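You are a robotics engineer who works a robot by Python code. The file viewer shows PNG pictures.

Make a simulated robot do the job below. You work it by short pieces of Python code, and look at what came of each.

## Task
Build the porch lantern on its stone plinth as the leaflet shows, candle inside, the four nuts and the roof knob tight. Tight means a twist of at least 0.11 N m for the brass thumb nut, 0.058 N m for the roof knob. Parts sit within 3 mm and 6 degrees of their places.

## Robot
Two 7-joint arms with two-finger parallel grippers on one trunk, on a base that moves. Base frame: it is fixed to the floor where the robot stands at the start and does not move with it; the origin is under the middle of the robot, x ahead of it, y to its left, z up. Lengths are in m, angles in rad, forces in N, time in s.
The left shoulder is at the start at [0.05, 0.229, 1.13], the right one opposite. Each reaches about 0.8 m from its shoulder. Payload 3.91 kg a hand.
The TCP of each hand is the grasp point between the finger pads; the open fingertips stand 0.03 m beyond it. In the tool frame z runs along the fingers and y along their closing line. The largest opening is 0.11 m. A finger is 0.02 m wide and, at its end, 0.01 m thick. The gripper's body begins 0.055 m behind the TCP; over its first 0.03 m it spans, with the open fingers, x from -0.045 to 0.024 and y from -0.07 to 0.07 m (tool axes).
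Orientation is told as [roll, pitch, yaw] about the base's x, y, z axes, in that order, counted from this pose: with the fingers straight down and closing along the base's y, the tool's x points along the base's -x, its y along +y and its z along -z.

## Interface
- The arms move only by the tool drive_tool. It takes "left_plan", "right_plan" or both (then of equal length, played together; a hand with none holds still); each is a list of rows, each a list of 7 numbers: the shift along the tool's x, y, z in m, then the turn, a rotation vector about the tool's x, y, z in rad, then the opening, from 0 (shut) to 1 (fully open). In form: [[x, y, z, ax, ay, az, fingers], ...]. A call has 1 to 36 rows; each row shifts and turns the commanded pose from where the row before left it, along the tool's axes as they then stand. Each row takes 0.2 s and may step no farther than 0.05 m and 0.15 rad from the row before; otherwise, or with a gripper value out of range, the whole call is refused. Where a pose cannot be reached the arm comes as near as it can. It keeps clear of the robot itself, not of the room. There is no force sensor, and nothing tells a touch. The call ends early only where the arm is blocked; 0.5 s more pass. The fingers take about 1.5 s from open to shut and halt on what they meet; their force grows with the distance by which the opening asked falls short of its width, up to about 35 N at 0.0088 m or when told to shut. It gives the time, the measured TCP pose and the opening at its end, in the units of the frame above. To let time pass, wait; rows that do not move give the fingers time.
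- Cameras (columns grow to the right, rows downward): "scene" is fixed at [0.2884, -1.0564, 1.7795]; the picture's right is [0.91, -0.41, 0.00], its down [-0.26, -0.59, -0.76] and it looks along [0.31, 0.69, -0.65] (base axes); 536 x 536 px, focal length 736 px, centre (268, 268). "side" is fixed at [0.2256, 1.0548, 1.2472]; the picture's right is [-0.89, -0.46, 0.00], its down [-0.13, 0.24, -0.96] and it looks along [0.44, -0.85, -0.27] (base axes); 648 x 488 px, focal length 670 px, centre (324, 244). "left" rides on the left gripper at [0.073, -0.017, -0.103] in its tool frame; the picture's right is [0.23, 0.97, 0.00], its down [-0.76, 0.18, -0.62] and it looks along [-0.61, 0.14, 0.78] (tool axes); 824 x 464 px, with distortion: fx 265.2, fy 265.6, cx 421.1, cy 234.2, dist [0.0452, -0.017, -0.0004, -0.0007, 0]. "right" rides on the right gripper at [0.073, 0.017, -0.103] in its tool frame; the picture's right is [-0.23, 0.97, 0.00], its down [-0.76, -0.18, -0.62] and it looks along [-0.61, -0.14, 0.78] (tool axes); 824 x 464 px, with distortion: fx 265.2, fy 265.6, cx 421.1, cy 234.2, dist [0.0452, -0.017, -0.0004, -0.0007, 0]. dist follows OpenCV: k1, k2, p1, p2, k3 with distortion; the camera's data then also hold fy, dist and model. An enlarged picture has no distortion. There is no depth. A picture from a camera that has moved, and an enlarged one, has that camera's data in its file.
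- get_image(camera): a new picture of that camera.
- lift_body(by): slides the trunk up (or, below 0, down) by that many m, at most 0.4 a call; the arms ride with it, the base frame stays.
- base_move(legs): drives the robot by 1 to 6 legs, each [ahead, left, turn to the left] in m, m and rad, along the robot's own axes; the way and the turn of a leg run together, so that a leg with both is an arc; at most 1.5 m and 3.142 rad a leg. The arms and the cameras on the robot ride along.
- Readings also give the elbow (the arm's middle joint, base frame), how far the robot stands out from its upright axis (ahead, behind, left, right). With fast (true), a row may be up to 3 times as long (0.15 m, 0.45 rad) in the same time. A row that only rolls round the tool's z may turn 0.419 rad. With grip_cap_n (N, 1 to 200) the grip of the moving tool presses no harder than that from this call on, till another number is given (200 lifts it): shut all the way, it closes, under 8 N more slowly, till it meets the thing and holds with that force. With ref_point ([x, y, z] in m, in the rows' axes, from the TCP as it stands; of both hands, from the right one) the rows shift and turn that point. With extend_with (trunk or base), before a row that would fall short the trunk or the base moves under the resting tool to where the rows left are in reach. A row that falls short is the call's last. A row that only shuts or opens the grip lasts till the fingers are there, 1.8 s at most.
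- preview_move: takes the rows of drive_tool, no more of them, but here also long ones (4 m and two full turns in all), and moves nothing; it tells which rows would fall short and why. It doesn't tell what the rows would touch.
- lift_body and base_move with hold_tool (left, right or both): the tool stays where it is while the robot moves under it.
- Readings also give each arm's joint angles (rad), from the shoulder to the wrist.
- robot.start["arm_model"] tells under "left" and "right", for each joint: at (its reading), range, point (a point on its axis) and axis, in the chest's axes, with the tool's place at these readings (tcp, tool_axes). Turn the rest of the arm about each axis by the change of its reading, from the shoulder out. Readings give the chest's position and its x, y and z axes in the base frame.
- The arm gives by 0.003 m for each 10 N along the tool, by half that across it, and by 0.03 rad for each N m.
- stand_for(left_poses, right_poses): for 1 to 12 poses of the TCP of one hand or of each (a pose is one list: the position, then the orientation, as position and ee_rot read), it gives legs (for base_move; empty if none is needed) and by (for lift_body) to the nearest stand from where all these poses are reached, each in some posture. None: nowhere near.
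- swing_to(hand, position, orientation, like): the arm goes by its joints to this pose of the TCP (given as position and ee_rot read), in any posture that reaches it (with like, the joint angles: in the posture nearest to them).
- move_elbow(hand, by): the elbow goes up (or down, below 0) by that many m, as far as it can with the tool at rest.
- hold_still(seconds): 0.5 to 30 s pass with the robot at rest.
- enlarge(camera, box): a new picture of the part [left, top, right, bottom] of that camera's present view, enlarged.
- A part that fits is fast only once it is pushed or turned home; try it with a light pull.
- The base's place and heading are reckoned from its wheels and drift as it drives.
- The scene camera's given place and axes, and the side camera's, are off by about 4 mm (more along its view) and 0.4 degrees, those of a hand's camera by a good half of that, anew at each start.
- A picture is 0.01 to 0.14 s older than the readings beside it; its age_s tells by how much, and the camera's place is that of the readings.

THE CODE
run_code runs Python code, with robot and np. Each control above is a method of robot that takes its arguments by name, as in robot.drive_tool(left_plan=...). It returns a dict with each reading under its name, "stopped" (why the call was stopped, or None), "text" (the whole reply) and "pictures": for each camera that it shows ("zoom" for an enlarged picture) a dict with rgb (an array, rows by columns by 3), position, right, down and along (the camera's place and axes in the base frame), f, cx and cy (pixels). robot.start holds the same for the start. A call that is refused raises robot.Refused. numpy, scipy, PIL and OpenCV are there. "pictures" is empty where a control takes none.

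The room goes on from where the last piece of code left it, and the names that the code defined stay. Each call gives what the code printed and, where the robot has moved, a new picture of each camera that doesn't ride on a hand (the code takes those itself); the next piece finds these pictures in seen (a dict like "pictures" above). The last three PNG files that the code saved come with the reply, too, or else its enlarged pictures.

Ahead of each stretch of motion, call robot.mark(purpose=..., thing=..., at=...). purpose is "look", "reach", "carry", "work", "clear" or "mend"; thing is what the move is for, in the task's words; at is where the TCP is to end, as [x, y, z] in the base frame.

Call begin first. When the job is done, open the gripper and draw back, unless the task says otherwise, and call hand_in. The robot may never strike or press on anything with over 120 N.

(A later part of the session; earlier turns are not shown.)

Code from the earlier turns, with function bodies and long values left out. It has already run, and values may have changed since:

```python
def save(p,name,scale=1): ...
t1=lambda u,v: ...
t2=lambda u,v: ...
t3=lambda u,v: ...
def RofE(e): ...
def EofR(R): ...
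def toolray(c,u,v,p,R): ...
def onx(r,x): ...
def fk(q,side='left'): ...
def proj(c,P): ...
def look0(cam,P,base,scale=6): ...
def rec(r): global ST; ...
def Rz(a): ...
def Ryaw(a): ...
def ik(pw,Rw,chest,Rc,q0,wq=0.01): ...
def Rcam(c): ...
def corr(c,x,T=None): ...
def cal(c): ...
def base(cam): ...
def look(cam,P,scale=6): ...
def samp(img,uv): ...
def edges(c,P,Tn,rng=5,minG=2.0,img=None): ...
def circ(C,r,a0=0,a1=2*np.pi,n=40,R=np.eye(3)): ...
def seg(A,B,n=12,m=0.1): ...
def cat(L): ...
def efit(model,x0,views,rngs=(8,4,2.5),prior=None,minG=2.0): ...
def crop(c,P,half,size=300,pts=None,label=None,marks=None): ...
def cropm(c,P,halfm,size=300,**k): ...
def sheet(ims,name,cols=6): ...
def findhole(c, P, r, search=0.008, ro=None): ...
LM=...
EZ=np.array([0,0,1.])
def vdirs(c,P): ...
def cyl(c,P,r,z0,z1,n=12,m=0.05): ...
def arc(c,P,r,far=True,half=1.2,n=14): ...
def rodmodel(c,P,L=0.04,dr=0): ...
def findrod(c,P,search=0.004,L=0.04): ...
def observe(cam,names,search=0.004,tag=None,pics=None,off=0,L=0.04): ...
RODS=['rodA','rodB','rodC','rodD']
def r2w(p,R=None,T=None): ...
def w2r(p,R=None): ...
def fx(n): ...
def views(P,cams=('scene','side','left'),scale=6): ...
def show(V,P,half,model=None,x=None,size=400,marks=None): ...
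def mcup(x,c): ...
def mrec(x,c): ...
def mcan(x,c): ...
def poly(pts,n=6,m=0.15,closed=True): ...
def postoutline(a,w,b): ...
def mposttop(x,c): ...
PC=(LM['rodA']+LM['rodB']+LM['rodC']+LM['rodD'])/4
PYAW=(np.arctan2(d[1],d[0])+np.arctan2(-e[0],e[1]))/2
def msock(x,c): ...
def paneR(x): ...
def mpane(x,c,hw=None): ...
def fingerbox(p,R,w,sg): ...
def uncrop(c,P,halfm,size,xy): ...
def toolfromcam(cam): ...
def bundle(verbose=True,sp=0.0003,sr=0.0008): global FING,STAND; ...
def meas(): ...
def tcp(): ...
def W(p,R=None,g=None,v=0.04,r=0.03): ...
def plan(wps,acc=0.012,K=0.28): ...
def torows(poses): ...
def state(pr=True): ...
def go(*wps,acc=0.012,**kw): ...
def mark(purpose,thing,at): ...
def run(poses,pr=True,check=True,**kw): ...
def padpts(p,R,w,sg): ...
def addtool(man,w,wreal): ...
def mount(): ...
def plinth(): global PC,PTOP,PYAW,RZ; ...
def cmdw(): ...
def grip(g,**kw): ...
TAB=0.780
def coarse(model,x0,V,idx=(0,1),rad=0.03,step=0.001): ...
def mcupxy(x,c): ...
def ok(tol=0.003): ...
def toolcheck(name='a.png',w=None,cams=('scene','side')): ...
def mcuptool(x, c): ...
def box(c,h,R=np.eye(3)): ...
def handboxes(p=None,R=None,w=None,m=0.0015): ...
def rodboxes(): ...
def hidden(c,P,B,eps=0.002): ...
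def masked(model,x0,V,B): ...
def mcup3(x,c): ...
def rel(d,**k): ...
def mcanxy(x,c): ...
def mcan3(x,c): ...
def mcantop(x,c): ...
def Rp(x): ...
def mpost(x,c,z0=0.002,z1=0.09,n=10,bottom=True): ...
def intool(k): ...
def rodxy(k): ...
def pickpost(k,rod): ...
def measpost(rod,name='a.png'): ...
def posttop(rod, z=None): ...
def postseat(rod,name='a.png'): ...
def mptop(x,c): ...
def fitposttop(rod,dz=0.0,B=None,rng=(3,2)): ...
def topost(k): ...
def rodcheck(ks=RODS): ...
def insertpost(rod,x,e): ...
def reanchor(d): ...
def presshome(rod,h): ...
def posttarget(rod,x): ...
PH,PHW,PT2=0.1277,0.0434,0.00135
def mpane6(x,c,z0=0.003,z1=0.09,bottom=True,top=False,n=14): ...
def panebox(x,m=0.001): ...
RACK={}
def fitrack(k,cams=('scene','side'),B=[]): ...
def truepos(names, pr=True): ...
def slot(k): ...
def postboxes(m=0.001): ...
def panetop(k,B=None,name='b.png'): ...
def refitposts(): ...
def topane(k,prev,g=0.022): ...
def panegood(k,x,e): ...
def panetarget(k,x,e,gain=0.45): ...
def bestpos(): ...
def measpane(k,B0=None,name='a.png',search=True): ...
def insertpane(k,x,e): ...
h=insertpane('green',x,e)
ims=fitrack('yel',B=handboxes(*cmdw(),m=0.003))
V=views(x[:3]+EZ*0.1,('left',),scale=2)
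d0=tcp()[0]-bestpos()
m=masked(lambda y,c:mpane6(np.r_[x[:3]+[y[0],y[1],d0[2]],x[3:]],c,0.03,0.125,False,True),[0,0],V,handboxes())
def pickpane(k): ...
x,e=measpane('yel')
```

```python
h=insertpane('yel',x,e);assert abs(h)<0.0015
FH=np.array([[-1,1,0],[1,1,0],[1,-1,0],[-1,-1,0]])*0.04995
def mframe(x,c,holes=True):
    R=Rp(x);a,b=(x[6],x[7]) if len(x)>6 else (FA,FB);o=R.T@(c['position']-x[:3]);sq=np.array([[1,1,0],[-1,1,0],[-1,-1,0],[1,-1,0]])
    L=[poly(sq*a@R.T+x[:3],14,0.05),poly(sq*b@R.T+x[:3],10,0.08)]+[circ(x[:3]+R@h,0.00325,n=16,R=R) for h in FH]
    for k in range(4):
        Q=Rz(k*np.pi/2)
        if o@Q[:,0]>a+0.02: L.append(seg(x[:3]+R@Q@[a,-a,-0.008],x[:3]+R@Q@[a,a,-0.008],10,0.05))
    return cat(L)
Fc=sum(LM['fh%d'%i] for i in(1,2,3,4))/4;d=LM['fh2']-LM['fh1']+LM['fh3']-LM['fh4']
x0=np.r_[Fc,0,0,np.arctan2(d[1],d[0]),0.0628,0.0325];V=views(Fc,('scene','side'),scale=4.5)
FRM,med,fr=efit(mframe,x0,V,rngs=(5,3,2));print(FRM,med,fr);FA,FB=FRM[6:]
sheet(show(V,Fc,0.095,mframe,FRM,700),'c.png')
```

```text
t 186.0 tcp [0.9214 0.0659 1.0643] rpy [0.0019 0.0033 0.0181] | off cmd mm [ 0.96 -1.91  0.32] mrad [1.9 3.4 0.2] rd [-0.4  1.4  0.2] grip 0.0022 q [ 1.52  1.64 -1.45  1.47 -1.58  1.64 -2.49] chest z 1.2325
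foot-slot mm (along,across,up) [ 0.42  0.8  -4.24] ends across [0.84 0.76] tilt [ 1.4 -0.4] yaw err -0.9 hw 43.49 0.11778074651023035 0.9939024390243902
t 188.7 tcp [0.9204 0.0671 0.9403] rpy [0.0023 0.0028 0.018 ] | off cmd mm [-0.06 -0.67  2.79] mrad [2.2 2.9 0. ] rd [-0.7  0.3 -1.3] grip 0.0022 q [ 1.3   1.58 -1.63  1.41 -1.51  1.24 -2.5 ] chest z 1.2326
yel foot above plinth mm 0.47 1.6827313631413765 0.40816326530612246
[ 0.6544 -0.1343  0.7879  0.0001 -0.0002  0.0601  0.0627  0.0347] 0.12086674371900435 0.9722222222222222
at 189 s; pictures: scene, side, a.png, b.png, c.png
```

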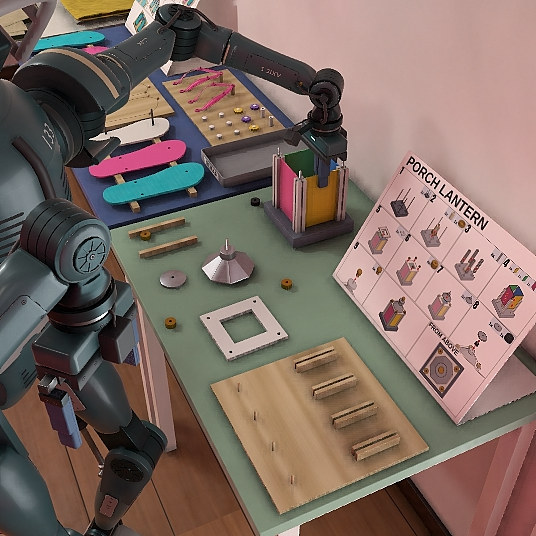

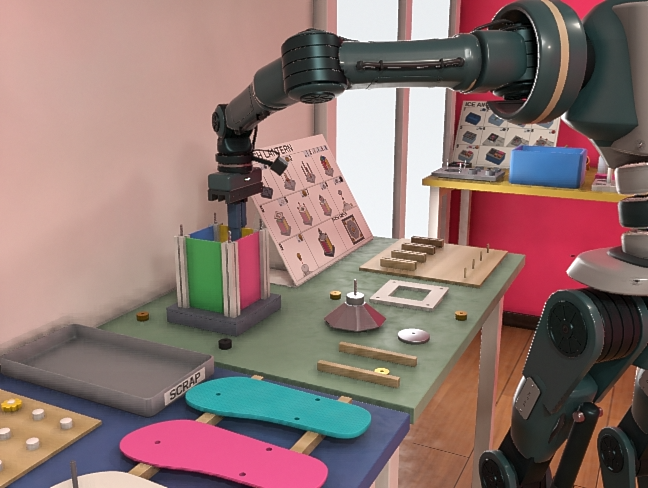

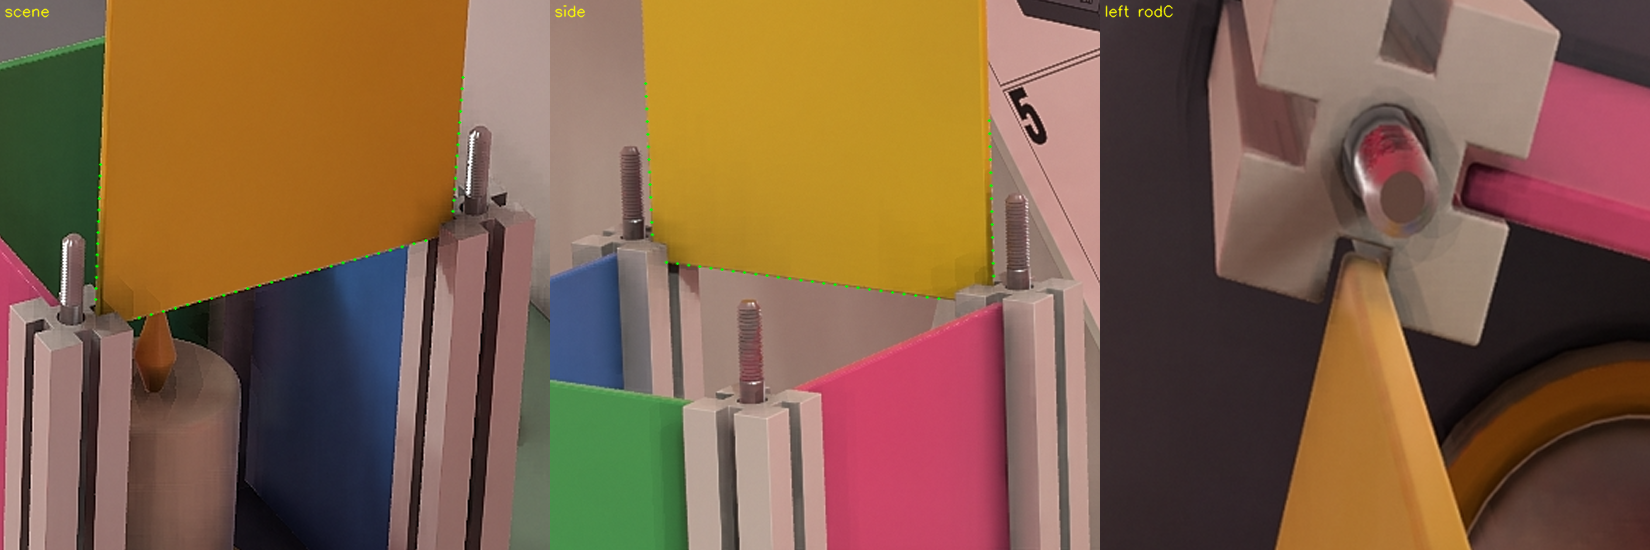

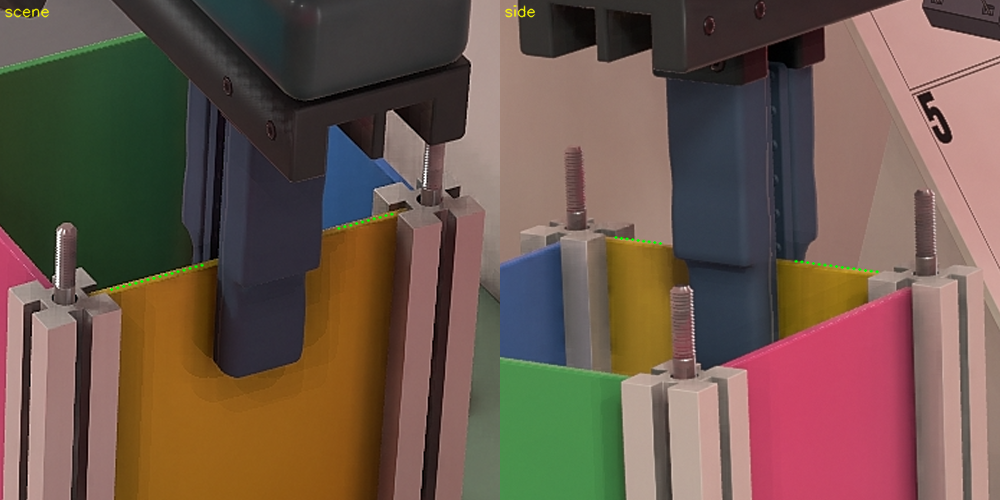

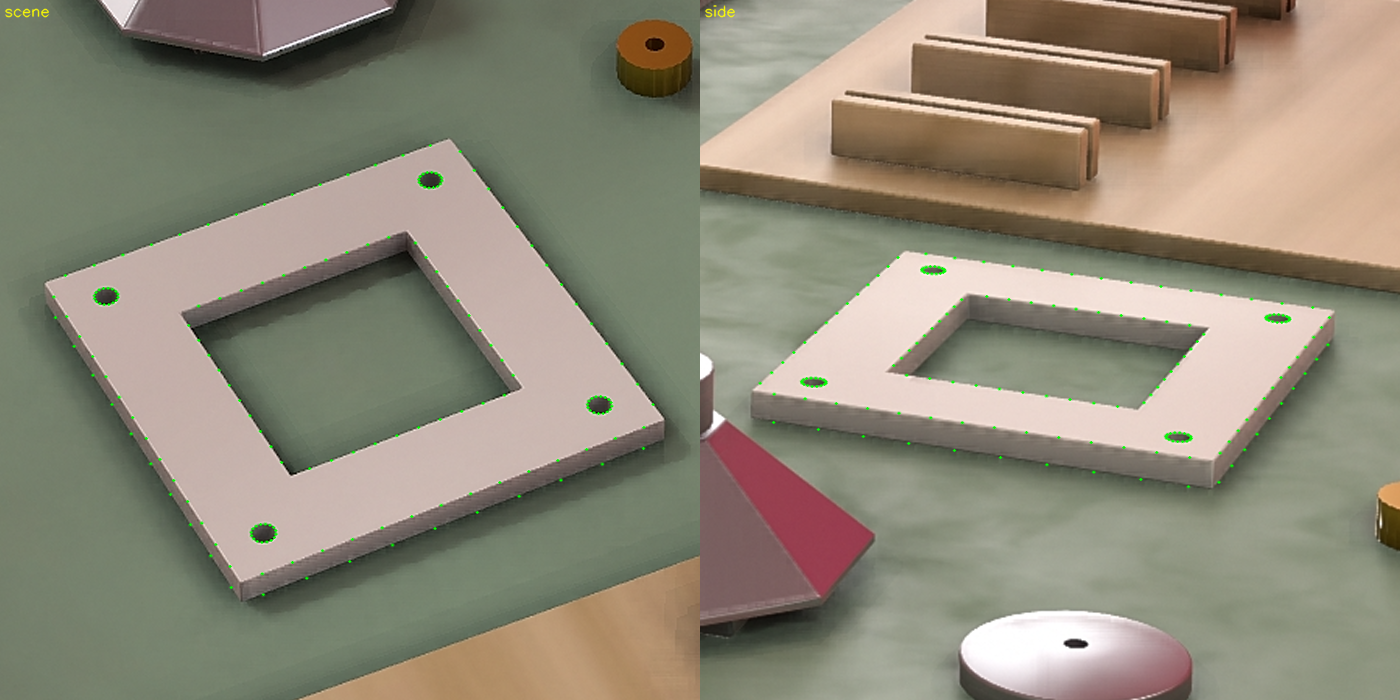

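```python
p0=cmdw()[0];mark('clear','yellow pane',[p0[0],p0[1],1.01]);grip(0.022)
G=FRM[:3]+Rz(FRM[5])@[0,(FA+FB)/2,0];mark('reach','top frame',[G[0],G[1],TAB+0.0315])
go(W([p0[0],p0[1],1.025],r=0.025),W([0.8,0.0,1.02],g=0.04,r=0.06),W([G[0],G[1],0.92],FRM[5],g=0.052,r=0.06),W([G[0],G[1],G[2]+0.036],v=0.025));ok(0.006)
pt=truepos(['fh1','fh2','fh3','fh4','nut3'])
for k in ['blue','pink','green','yel']: panetop(k,B=[],name='b.png')
V=views(Fc,('scene','side'),scale=4.5);m=masked(mframe,FRM[:6],V,handboxes(m=0.003));x,med,fr=efit(m,FRM[:6],V,rngs=(4,2));print((x-FRM[:6])*1000,med,fr)
save(base('left'),'a.png')
sheet([cropm(c,np.r_[PC[:2],0.88],0.13,700) for c in views(np.r_[PC[:2],0.88],('scene','side'),scale=3)],'b.png')
```

```text
t 189.2 tcp [0.9203 0.0669 0.9402] rpy [0.0024 0.0028 0.0178] | off cmd mm [-0.16 -0.86  2.7 ] mrad [ 2.4  2.8 -0.2] rd [-0.7  0.3 -1.3] grip 0.0225 q [ 1.3   1.58 -1.63  1.42 -1.52  1.24 -2.5 ] chest z 1.2325
t 193.1 tcp [ 0.6524 -0.0852  0.8244] rpy [-0.0003 -0.002   0.0569] | off cmd mm [0.88 0.51 0.48] mrad [-0.2 -2.  -3.2] rd [-0.7  0.7 -0.5] grip 0.0512 q [ 1.    1.32 -1.83  2.19 -2.23  1.04 -1.21] chest z 1.2326
no landmarks
blue foot above plinth mm -0.12 0.18133515655503427 1.0
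pink foot above plinth mm 0.49 0.18278628412634612 1.0
green foot above plinth mm 0.09 0.0933060754984001 0.872093023255814
yel foot above plinth mm -0.16 0.2745999774307182 0.6388888888888888
[-0.0036 -0.0134  0.0124  0.0069 -0.1458 -0.159 ] 0.12104687887428536 0.9702970297029703
at 193 s; pictures: scene, side, a.png, b.png
```

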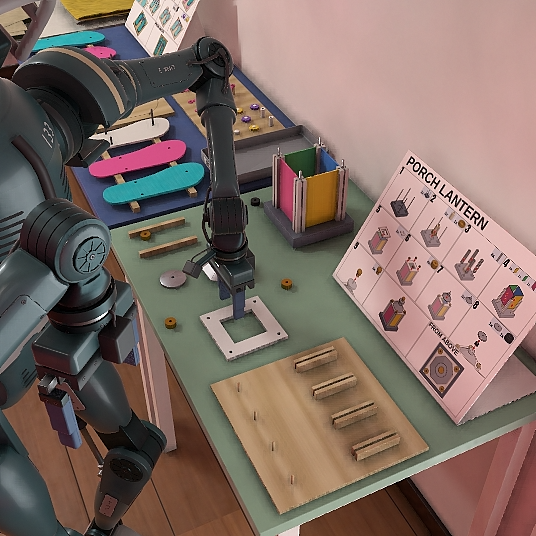

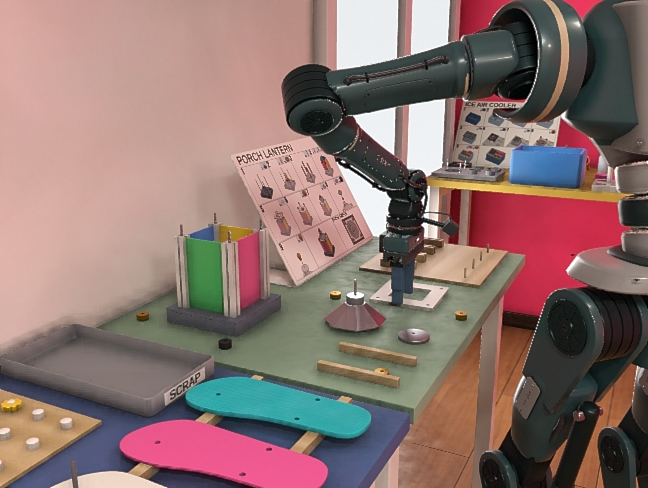

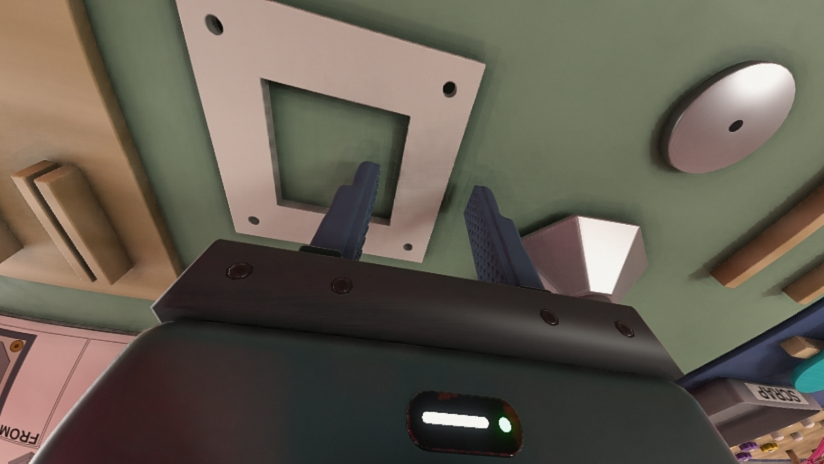

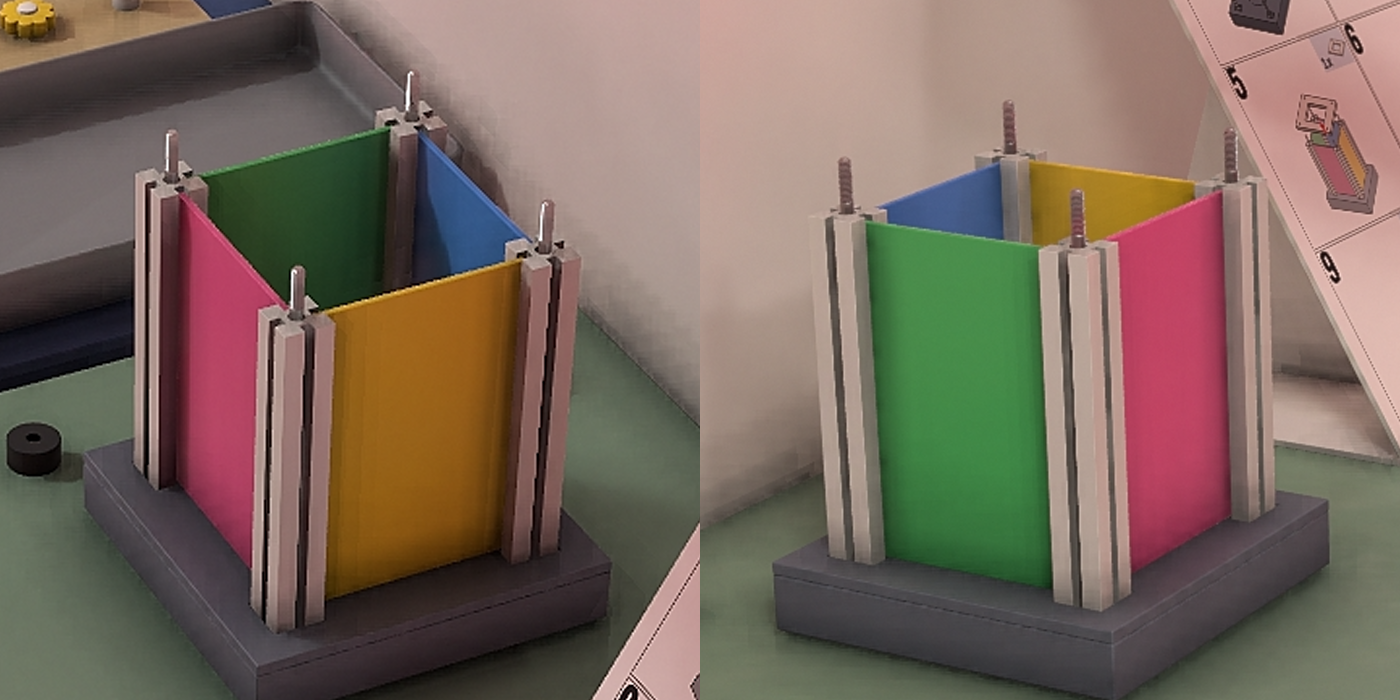

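```python
def handframe(x0):
    V=[cal(z) for z in [look('left',x0[:3]+Rz(x0[5])@h*0.8,2.5) for h in FH] if z is not None]
    mm=lambda y,c:mframe(np.r_[y[:3],x0[3:5],y[3]],c);y0=np.r_[x0[:3],x0[5]];m=masked(mm,y0,V,handboxes(m=0.003))
    y,med,fr=efit(m,y0,V,rngs=(12,6,3,2));print('hand fit',((y-y0)*1000).round(2),med,fr);return y
y=handframe(FRM[:6]);pt=tcp()[0]-(y[:3]-FRM[:3]);print('true-cmd',(pt-cmdw()[0])*1000)
d=np.r_[G[:2],TAB+0.0312]-pt;d[:2]*=0.6
go(rel(d,v=0.008));ok(0.005)
y=handframe(FRM[:6]);pt=tcp()[0]-(y[:3]-FRM[:3]);print('true-target',(pt-np.r_[G[:2],TAB+0.0312])*1000);assert np.linalg.norm(pt-np.r_[G[:2],TAB+0.0312])<0.003
grip(0.0,grip_cap_n=200);assert 0.024<ST['left_grip_width']<0.03
pg=cmdw()[0];off=Rz(-FRM[5])@(pg-FRM[:3]);print(off)
T=np.r_[PC[:2],RZ+0.008+0.005]+Rz(PYAW)@off
mark('carry','top frame',T-EZ*0.025)
go(W(pg+EZ*0.1,v=0.025,r=0.07),W([0.76,0.04,T[2]+0.04],r=0.07),W(T+EZ*0.03,PYAW,r=0.02),W(T,v=0.01),acc=0.009)
def measframe(name='a.png',z=None):
    x0=np.r_[bestpos()-Rz(PYAW)@off,0,0,PYAW];V=views(x0[:3],('scene','side'),scale=4.5)
    if z: x0[2]=z
    m=masked(mframe,x0,V,handboxes(*cmdw(),m=0.003));x0=coarse(m,x0,V,rad=0.003,step=0.0005)
    x,med,fr=efit(m,x0,V,rngs=(8,4,2.5,2))
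    E=np.array([x[:3]+Rp(x)@(h-EZ*0.008)-np.r_[rodxy(k),RZ] for h,k in zip(FH,['rodA','rodB','rodD','rodC'])])
    print('hole-tip mm\n',(E*1000).round(2),'tilt',(x[3:5]*1000).round(1),'yaw',round((x[5]-PYAW)*1000,1),med,fr)
    sheet(show(V,x[:3],0.095,m,x,800),name);return x,E
x,E=measframe()
```

```text
hand fit [ 0.53 -0.84  0.14 -1.47] 0.39359272278057195 0.8488372093023255
true-cmd [0.3573 1.3564 0.3421]
t 193.9 tcp [ 0.6536 -0.0865  0.8113] rpy [ 0.0004 -0.0003  0.0584] | off cmd mm [2.25 0.06 0.48] mrad [ 0.4 -0.3 -1.7] rd [-0.1 -0.1  0.5] grip 0.0512 q [ 0.98  1.29 -1.83  2.15 -2.25  1.02 -1.2 ] chest z 1.2326
Traceback (most recent call last):
  File "code61", line 5, in handframe
    y,med,fr=efit(m,y0,V,rngs=(12,6,3,2));print('hand fit',((y-y0)*1000).round(2),med,fr);return y
             ~~~~^^^^^^^^^^^^^^^^^^^^^^^^
  File "code12", line 63, in efit
    s=least_squares(f,x,loss='soft_l1' if rng>3 else 'cauchy',f_scale=0.6,x_scale=1e-3);x=s.x
  File "code12", line 60, in f
    o=[(((proj(c,model(y,c)[0])-e)*n).sum(1))[ok] for c,(e,n,ok) in zip(views,E)]
                 ~~~~~^^^^^
  File "code30", line 23, in f
    return (P,T) if k is None else (P[k],T[k])
                                    ~^^^
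IndexError: boolean index did not match indexed array along axis 0; size of axis is 170 but size of corresponding boolean axis is 160
at 194 s; pictures: scene, side, 894_zoom.png, 895_zoom.png, 896_zoom.png
```

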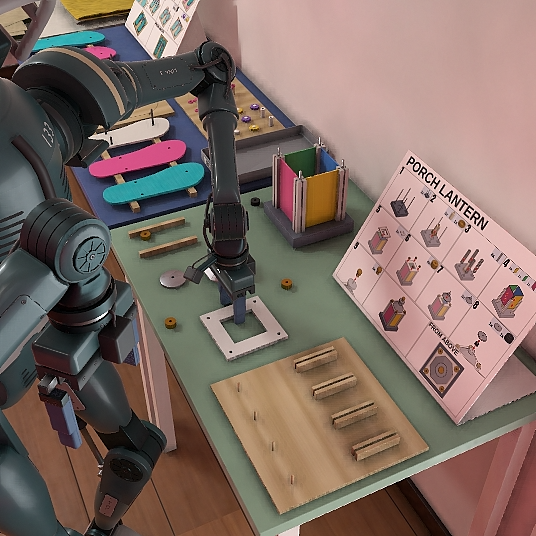

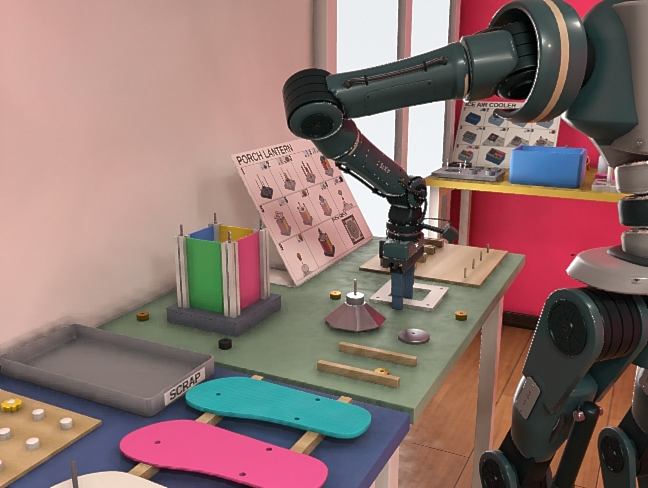

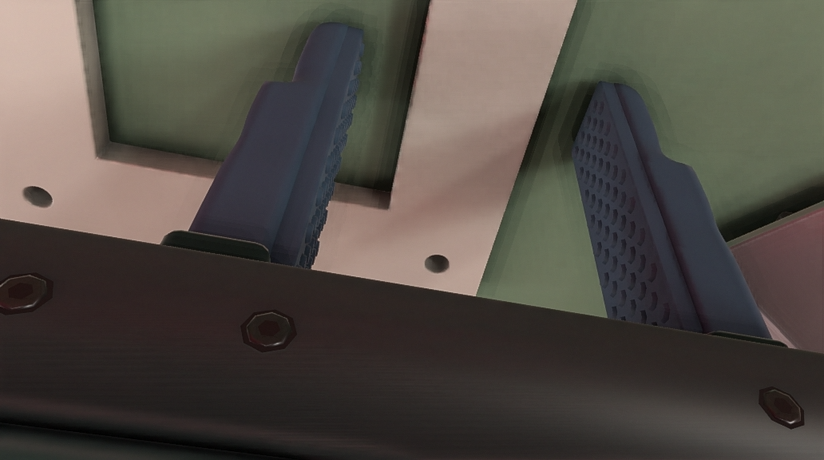

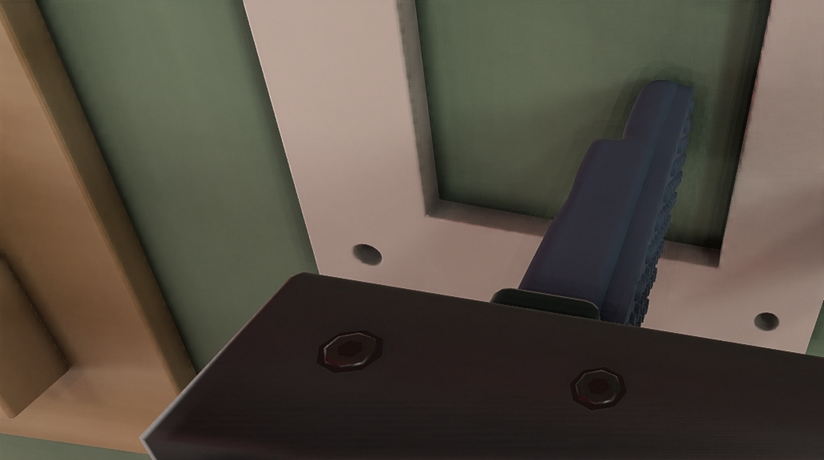

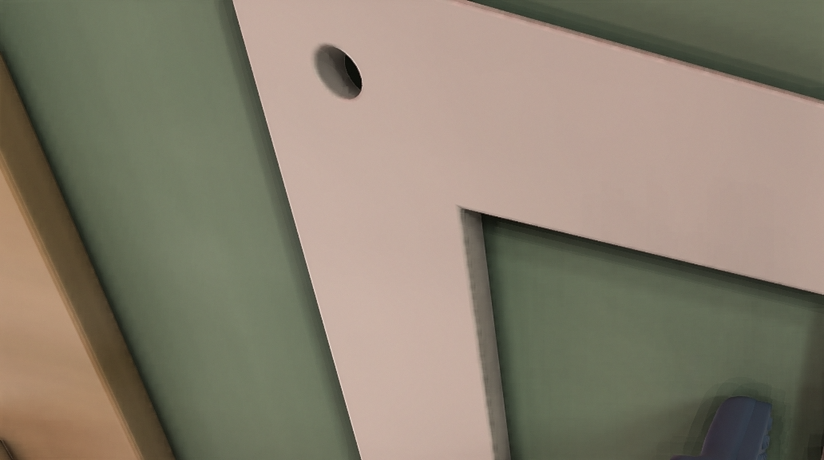

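```python
def mframe(x,c,holes=True):
    R=Rp(x);a,b=(x[6],x[7]) if len(x)>6 else (FA,FB);o=R.T@(c['position']-x[:3]);sq=np.array([[1,1,0],[-1,1,0],[-1,-1,0],[1,-1,0]])
    L=[poly(sq*a@R.T+x[:3],14,0.05),poly(sq*b@R.T+x[:3],10,0.08)]+[circ(x[:3]+R@h,0.00325,n=16,R=R) for h in FH]
    for k in range(4):
        Q=Rz(k*np.pi/2)
        if c['name']!='left' and o@Q[:,0]>0: L.append(seg(x[:3]+R@Q@[a,-a,-0.008],x[:3]+R@Q@[a,a,-0.008],10,0.05))
    return cat(L)
y=handframe(FRM[:6]);pt=tcp()[0]-(y[:3]-FRM[:3]);print('true-target',(pt-np.r_[G[:2],TAB+0.0312])*1000);assert np.linalg.norm(pt-np.r_[G[:2],TAB+0.0312])<0.003
grip(0.0,grip_cap_n=200);assert 0.024<ST['left_grip_width']<0.03
pg=cmdw()[0];off=Rz(-FRM[5])@(pg-FRM[:3]);off[1]=(FA+FB)/2-0.0003;print(off)
T=np.r_[PC[:2],RZ+0.008+0.006]+Rz(PYAW)@off
mark('carry','top frame',T-EZ*0.026)
go(W(pg+EZ*0.12,v=0.025,r=0.07),W([0.76,0.04,T[2]+0.04],r=0.07),W(T+EZ*0.03,PYAW,r=0.02),W(T,v=0.01),acc=0.009)
def measframe(name='a.png',z=None):
    x0=np.r_[bestpos()-Rz(PYAW)@off,0,0,PYAW];V=views(x0[:3],('scene','side'),scale=4.5)
    if z: x0[2]=z
    m=masked(mframe,x0,V,handboxes(*cmdw(),m=0.003));x0=coarse(m,x0,V,rad=0.003,step=0.0005)
    x,med,fr=efit(m,x0,V,rngs=(8,4,2.5,2))
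    E=np.array([x[:3]+Rp(x)@(h-EZ*0.008)-np.r_[rodxy(k),RZ] for h,k in zip(FH,['rodA','rodB','rodD','rodC'])])
    print('hole-tip mm\n',(E*1000).round(2),'tilt',(x[3:5]*1000).round(1),'yaw',round((x[5]-PYAW)*1000,1),med,fr)
    sheet(show(V,x[:3],0.095,m,x,800),name);return x,E
x,E=measframe()
```

```text
hand fit [ 1.09 -0.57 -1.11  0.52] 0.31713416565958547 0.8345323741007195
true-target [ 0.9395 -0.1857  1.2523]
t 194.7 tcp [ 0.6535 -0.0864  0.8115] rpy [ 0.0007 -0.0004  0.0582] | off cmd mm [2.16 0.08 0.6 ] mrad [ 0.8 -0.4 -1.9] rd [-0.1 -0.   0.4] grip 0.0274 q [ 0.98  1.29 -1.83  2.15 -2.25  1.02 -1.2 ] chest z 1.2326
[-0.0003  0.0484  0.023 ]
t 199.0 tcp [0.9192 0.1656 0.9959] rpy [-0.0008  0.0011  0.018 ] | off cmd mm [ 1.19 -0.76 -0.42] mrad [-0.8  1.   0.4] rd [1.  0.9 0. ] grip 0.0274 q [ 1.33  1.78 -1.54  1.36 -1.48  1.38 -2.75] chest z 1.2291
hole-tip mm
 [[-0.58 -0.82  4.89]
 [-0.58 -0.57  4.75]
 [-0.33 -0.57  4.81]
 [-0.33 -0.82  4.95]] tilt [-0.6  1.4] yaw 2.5 0.21376818313184381 0.9039735099337748
at 199 s; pictures: scene, side, a.png
```

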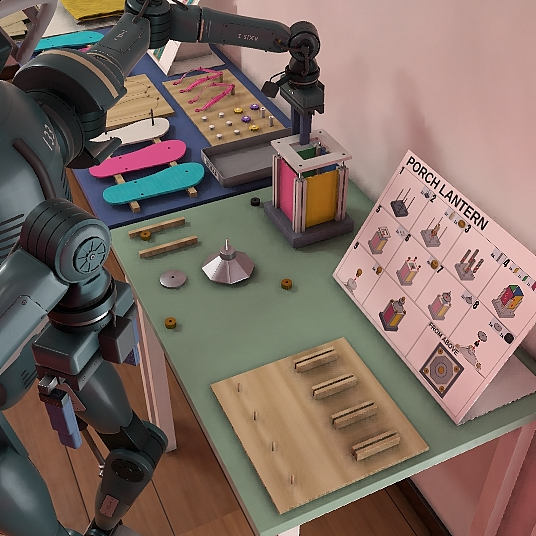

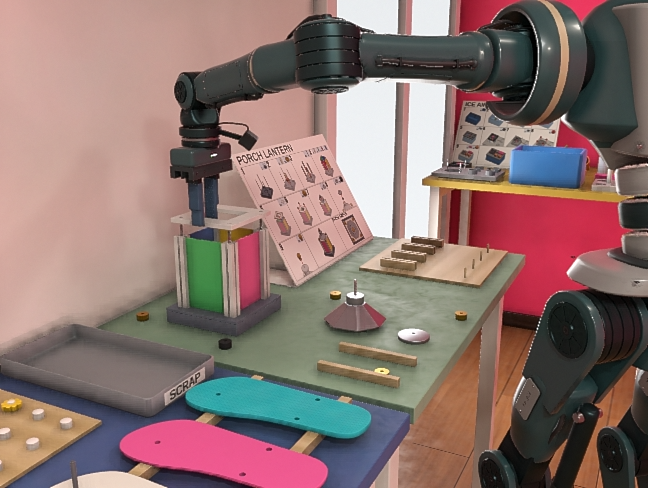

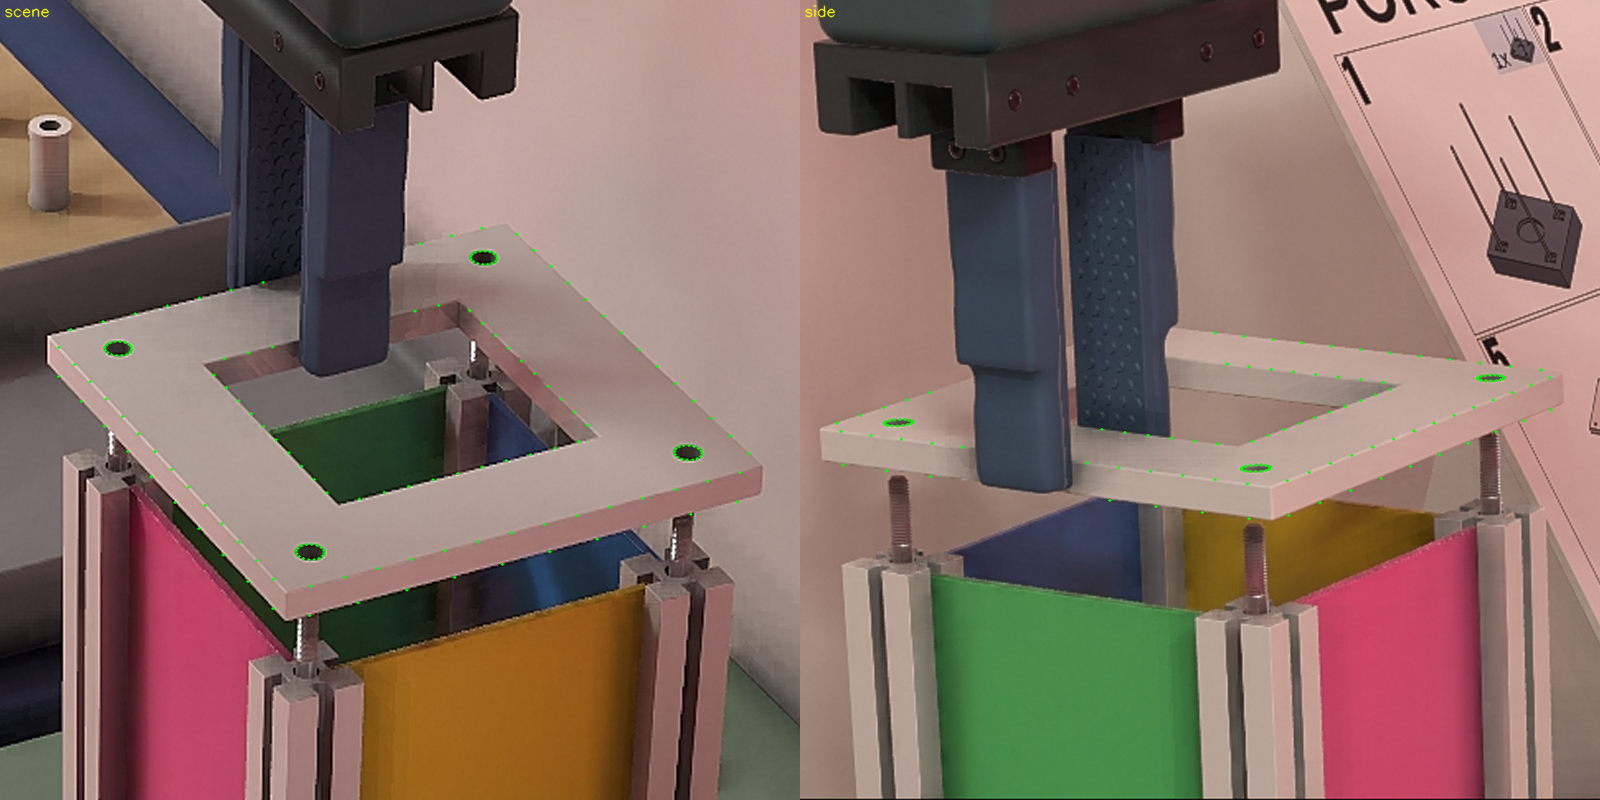

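```python
go(rel([0.00025,0.0004,-0.0098],v=0.004),acc=0.004)
x,E=measframe();assert E[:,2].max()<-0.003
go(rel([0,0,-(0.0205+E[:,2].mean()+0.0012)],v=0.005),acc=0.004)
x,E=measframe();print('frame top above plinth',x[2]-PTOP)
```

```text
t 200.0 tcp [0.9199 0.1658 0.9868] rpy [-0.0011  0.0009  0.0176] | off cmd mm [ 1.68 -0.94  0.29] mrad [-1.1  0.8 -0. ] rd [-0.6  1.1  0.2] grip 0.0274 q [ 1.32  1.77 -1.56  1.35 -1.47  1.35 -2.75] chest z 1.2291
hole-tip mm
 [[-0.43 -0.12 -3.96]
 [-0.43  0.17 -4.19]
 [-0.13  0.17 -4.17]
 [-0.13 -0.12 -3.93]] tilt [-0.3  2.4] yaw 2.9 0.21605311658926724 0.9174917491749175
t 201.2 tcp [0.9191 0.1662 0.9717] rpy [-0.0003 -0.0027  0.0168] | off cmd mm [ 0.87 -0.58  2.8 ] mrad [-0.3 -2.7 -0.8] rd [-0.2  0.7 -0.3] grip 0.0274 q [ 1.3   1.76 -1.59  1.34 -1.45  1.3  -2.76] chest z 1.2291
hole-tip mm
 [[ -0.54   0.19 -20.34]
 [ -0.55   0.47 -20.51]
 [ -0.26   0.47 -20.52]
 [ -0.26   0.19 -20.35]] tilt [0.1 1.7] yaw 2.8 0.3514579675155205 0.9155405405405406
frame top above plinth 0.1379670631907166
at 201 s; pictures: scene, side, a.png
```

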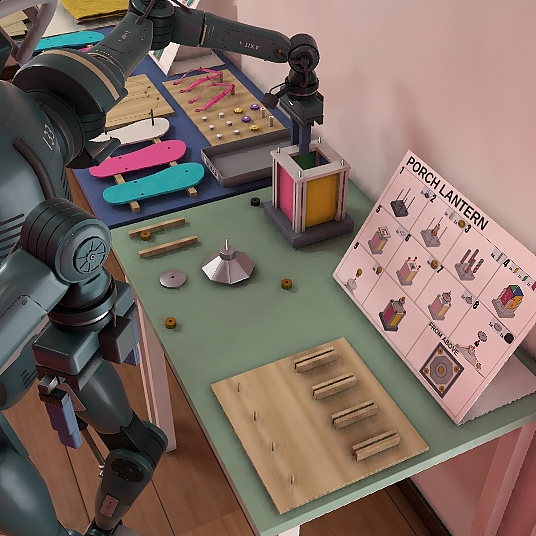

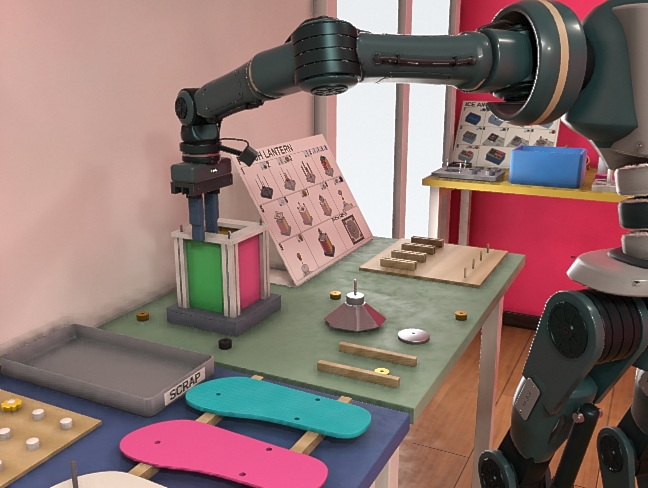

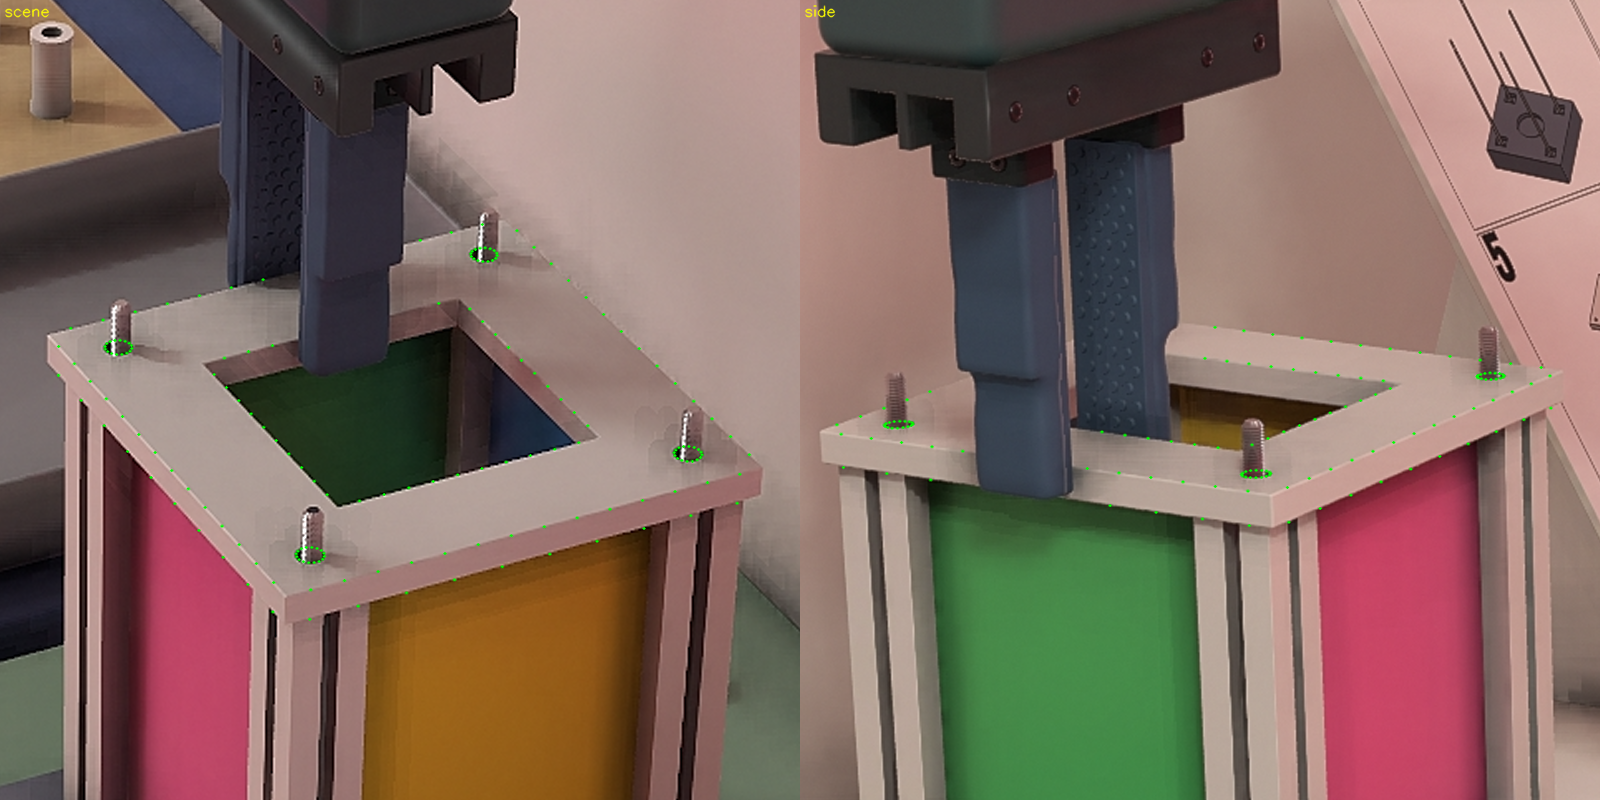

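```python
def mnut(x,c,r=None,h=None,sides=True):
    r=(x[3] if len(x)>3 else NR) if r is None else r;h=(x[4] if len(x)>4 else NH) if h is None else h
    L=[circ(x[:3],0.00277,n=20),circ(x[:3],r,n=48)]
    if sides: L+=[cyl(c,x[:3],r,-h+0.001,-0.001,6),arc(c,x[:3]-EZ*h,r,False,1.2,20)]
    return cat(L)
V=views(LM['nut3'],('scene','side'));x,med,fr=efit(mnut,np.r_[LM['nut3'],0.0106,0.011],V,rngs=(4,2.5,2));print(x,x[:3]-LM['nut3'],med,fr);NR,NH=x[3],x[4]
ims=show(V,x[:3],0.02,mnut,x,450)
p0=cmdw()[0];mark('clear','top frame',[p0[0],p0[1],1.01]);grip(0.042)
def yawnow():
    return YAW[0]
YAW=[PYAW]
def turn(wps,yaws):
    # waypoints with a continuous yaw; long turns are split so that they go the intended way
    return [W(w['p'],y,w['g'],w['v'],w['r']) for w,y in zip(wps,yaws)]
N=LM['nut3'];mark('reach','brass thumb nut',[N[0],N[1],TAB+0.0315])
go(W([p0[0],p0[1],1.03],r=0.025),W([0.84,0.06,1.03],1.0,r=0.06),W([N[0],N[1],0.96],2.2,r=0.05),W([N[0],N[1],0.87],2.6,r=0.02),W([N[0],N[1],N[2]+0.035],v=0.02));ok(0.006)
def handnut(P,scale=5,rngs=(10,5,3,2),fitz=True,dz=0.0006):
    d0=tcp()[0]-bestpos();c=cal(look('left',P+d0,scale));B=handboxes(m=0.001)
    C_,r,med,fr,pts=findhole(c,P+d0,0.00277,0.004)
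    mm=lambda x,c:mnut(x,c,sides=False);m=masked(mm,C_,[c],B)
    x,med,fr=efit(m,C_,[c],rngs=(4,3,2),prior=[1,1,dz]);p,R=tcp()
    return x-p,fr,cropm(c,x,0.02,450,pts=m(x,c)[0],label='left')
d,fr,im=handnut(N);print(d*1000,fr,(bestpos()+d-N)*1000)
V=views(np.r_[PC[:2],PTOP+0.138],('scene','side'),scale=4.5);x0=np.r_[PC[:2],PTOP+0.138,0,0,PYAW]
m=masked(mframe,x0,V,handboxes(*cmdw(),m=0.003)+[box(np.r_[rodxy(k),RZ-0.006],[.003,.003,.007]) for k in RODS]);FTOP,med,fr=efit(m,x0,V,rngs=(4,2.5,2));print(FTOP-x0,med,fr)
sheet(ims+[im],'a.png')
```

```text
[ 0.782  -0.0588  0.791   0.0108  0.0109] [-0.  0. -0.] 0.1443867713839725 0.99
t 201.8 tcp [0.9194 0.1667 0.9688] rpy [ 0.0007 -0.0025  0.0168] | off cmd mm [ 1.16 -0.09 -0.1 ] mrad [ 0.7 -2.5 -0.8] rd [-0.6  1.2  1.5] grip 0.0422 q [ 1.29  1.76 -1.6   1.34 -1.45  1.29 -2.76] chest z 1.2291
t 207.7 tcp [ 0.7793 -0.0563  0.8284] rpy [ 0.0025 -0.0015  2.5939] | off cmd mm [-2.73  2.5   2.43] mrad [-1.3  2.6 -6.1] rd [ 3.  -0.8 -1. ] grip 0.0422 q [ 1.09  1.39 -1.76  1.82 -1.86  0.96  0.78] chest z 1.2318
[  1.5275  -2.3049 -35.5733] 0.7058823529411765 [ 0.9086 -1.252   0.3938]
[-0.0007  0.0003 -0.0001 -0.0001 -0.0001  0.0009] 0.2453257659040512 0.8875968992248062
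at 208 s; pictures: scene, side, a.png
```

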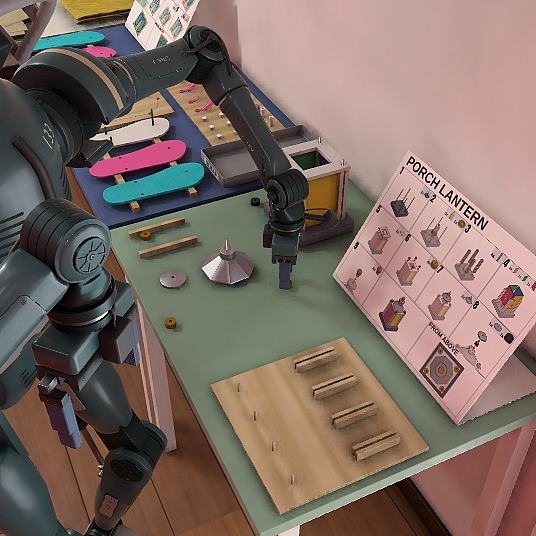

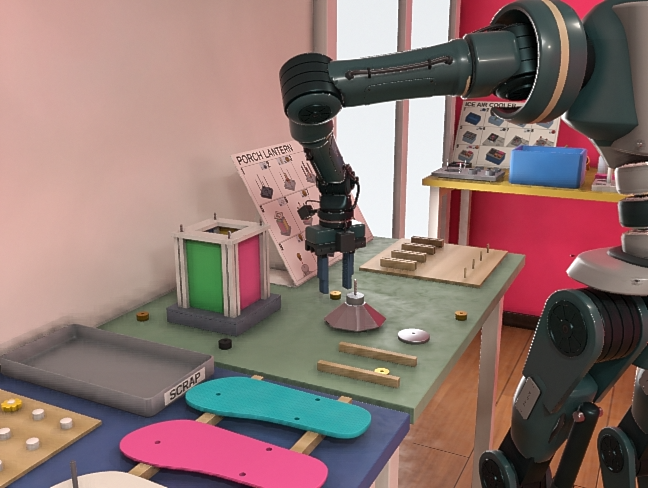

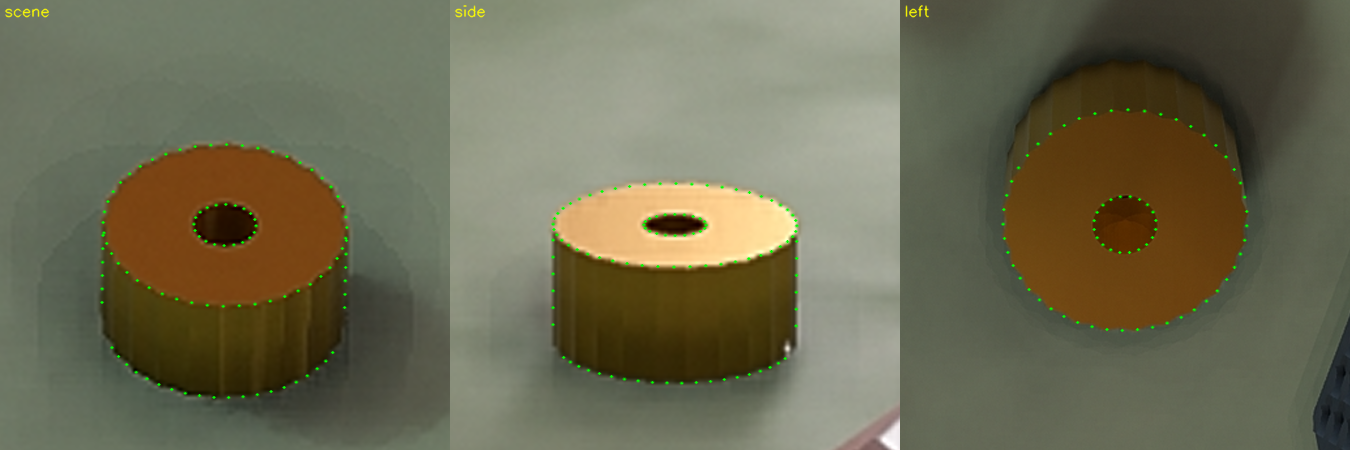

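```python
def shrink(d,gain=0.5,dead=0.0005):
    d=np.array(d,float);n=np.linalg.norm(d);return d*max(gain,1-dead/max(n,1e-9))
go(rel(np.r_[shrink(d[:2]),d[2]+0.0205],v=0.008));ok(0.006)
d,fr,im=handnut(N);p,R=tcp();print('nut in tool',R.T@d*1000,fr)
toolcheck('b.png');sheet([im],'a.png')
```

```text
t 208.7 tcp [ 0.7818 -0.0581  0.8115] rpy [ 0.0023 -0.0035  2.5928] | off cmd mm [-1.48  2.61  0.55] mrad [-0.2  4.2 -7.2] rd [ 0.3 -2.2 -0.7] grip 0.0422 q [ 1.06  1.35 -1.77  1.78 -1.86  0.93  0.79] chest z 1.2318
nut in tool [ 0.0702 -0.2685 19.8021] 0.7058823529411765
at 209 s; pictures: scene, side, b.png, a.png
```

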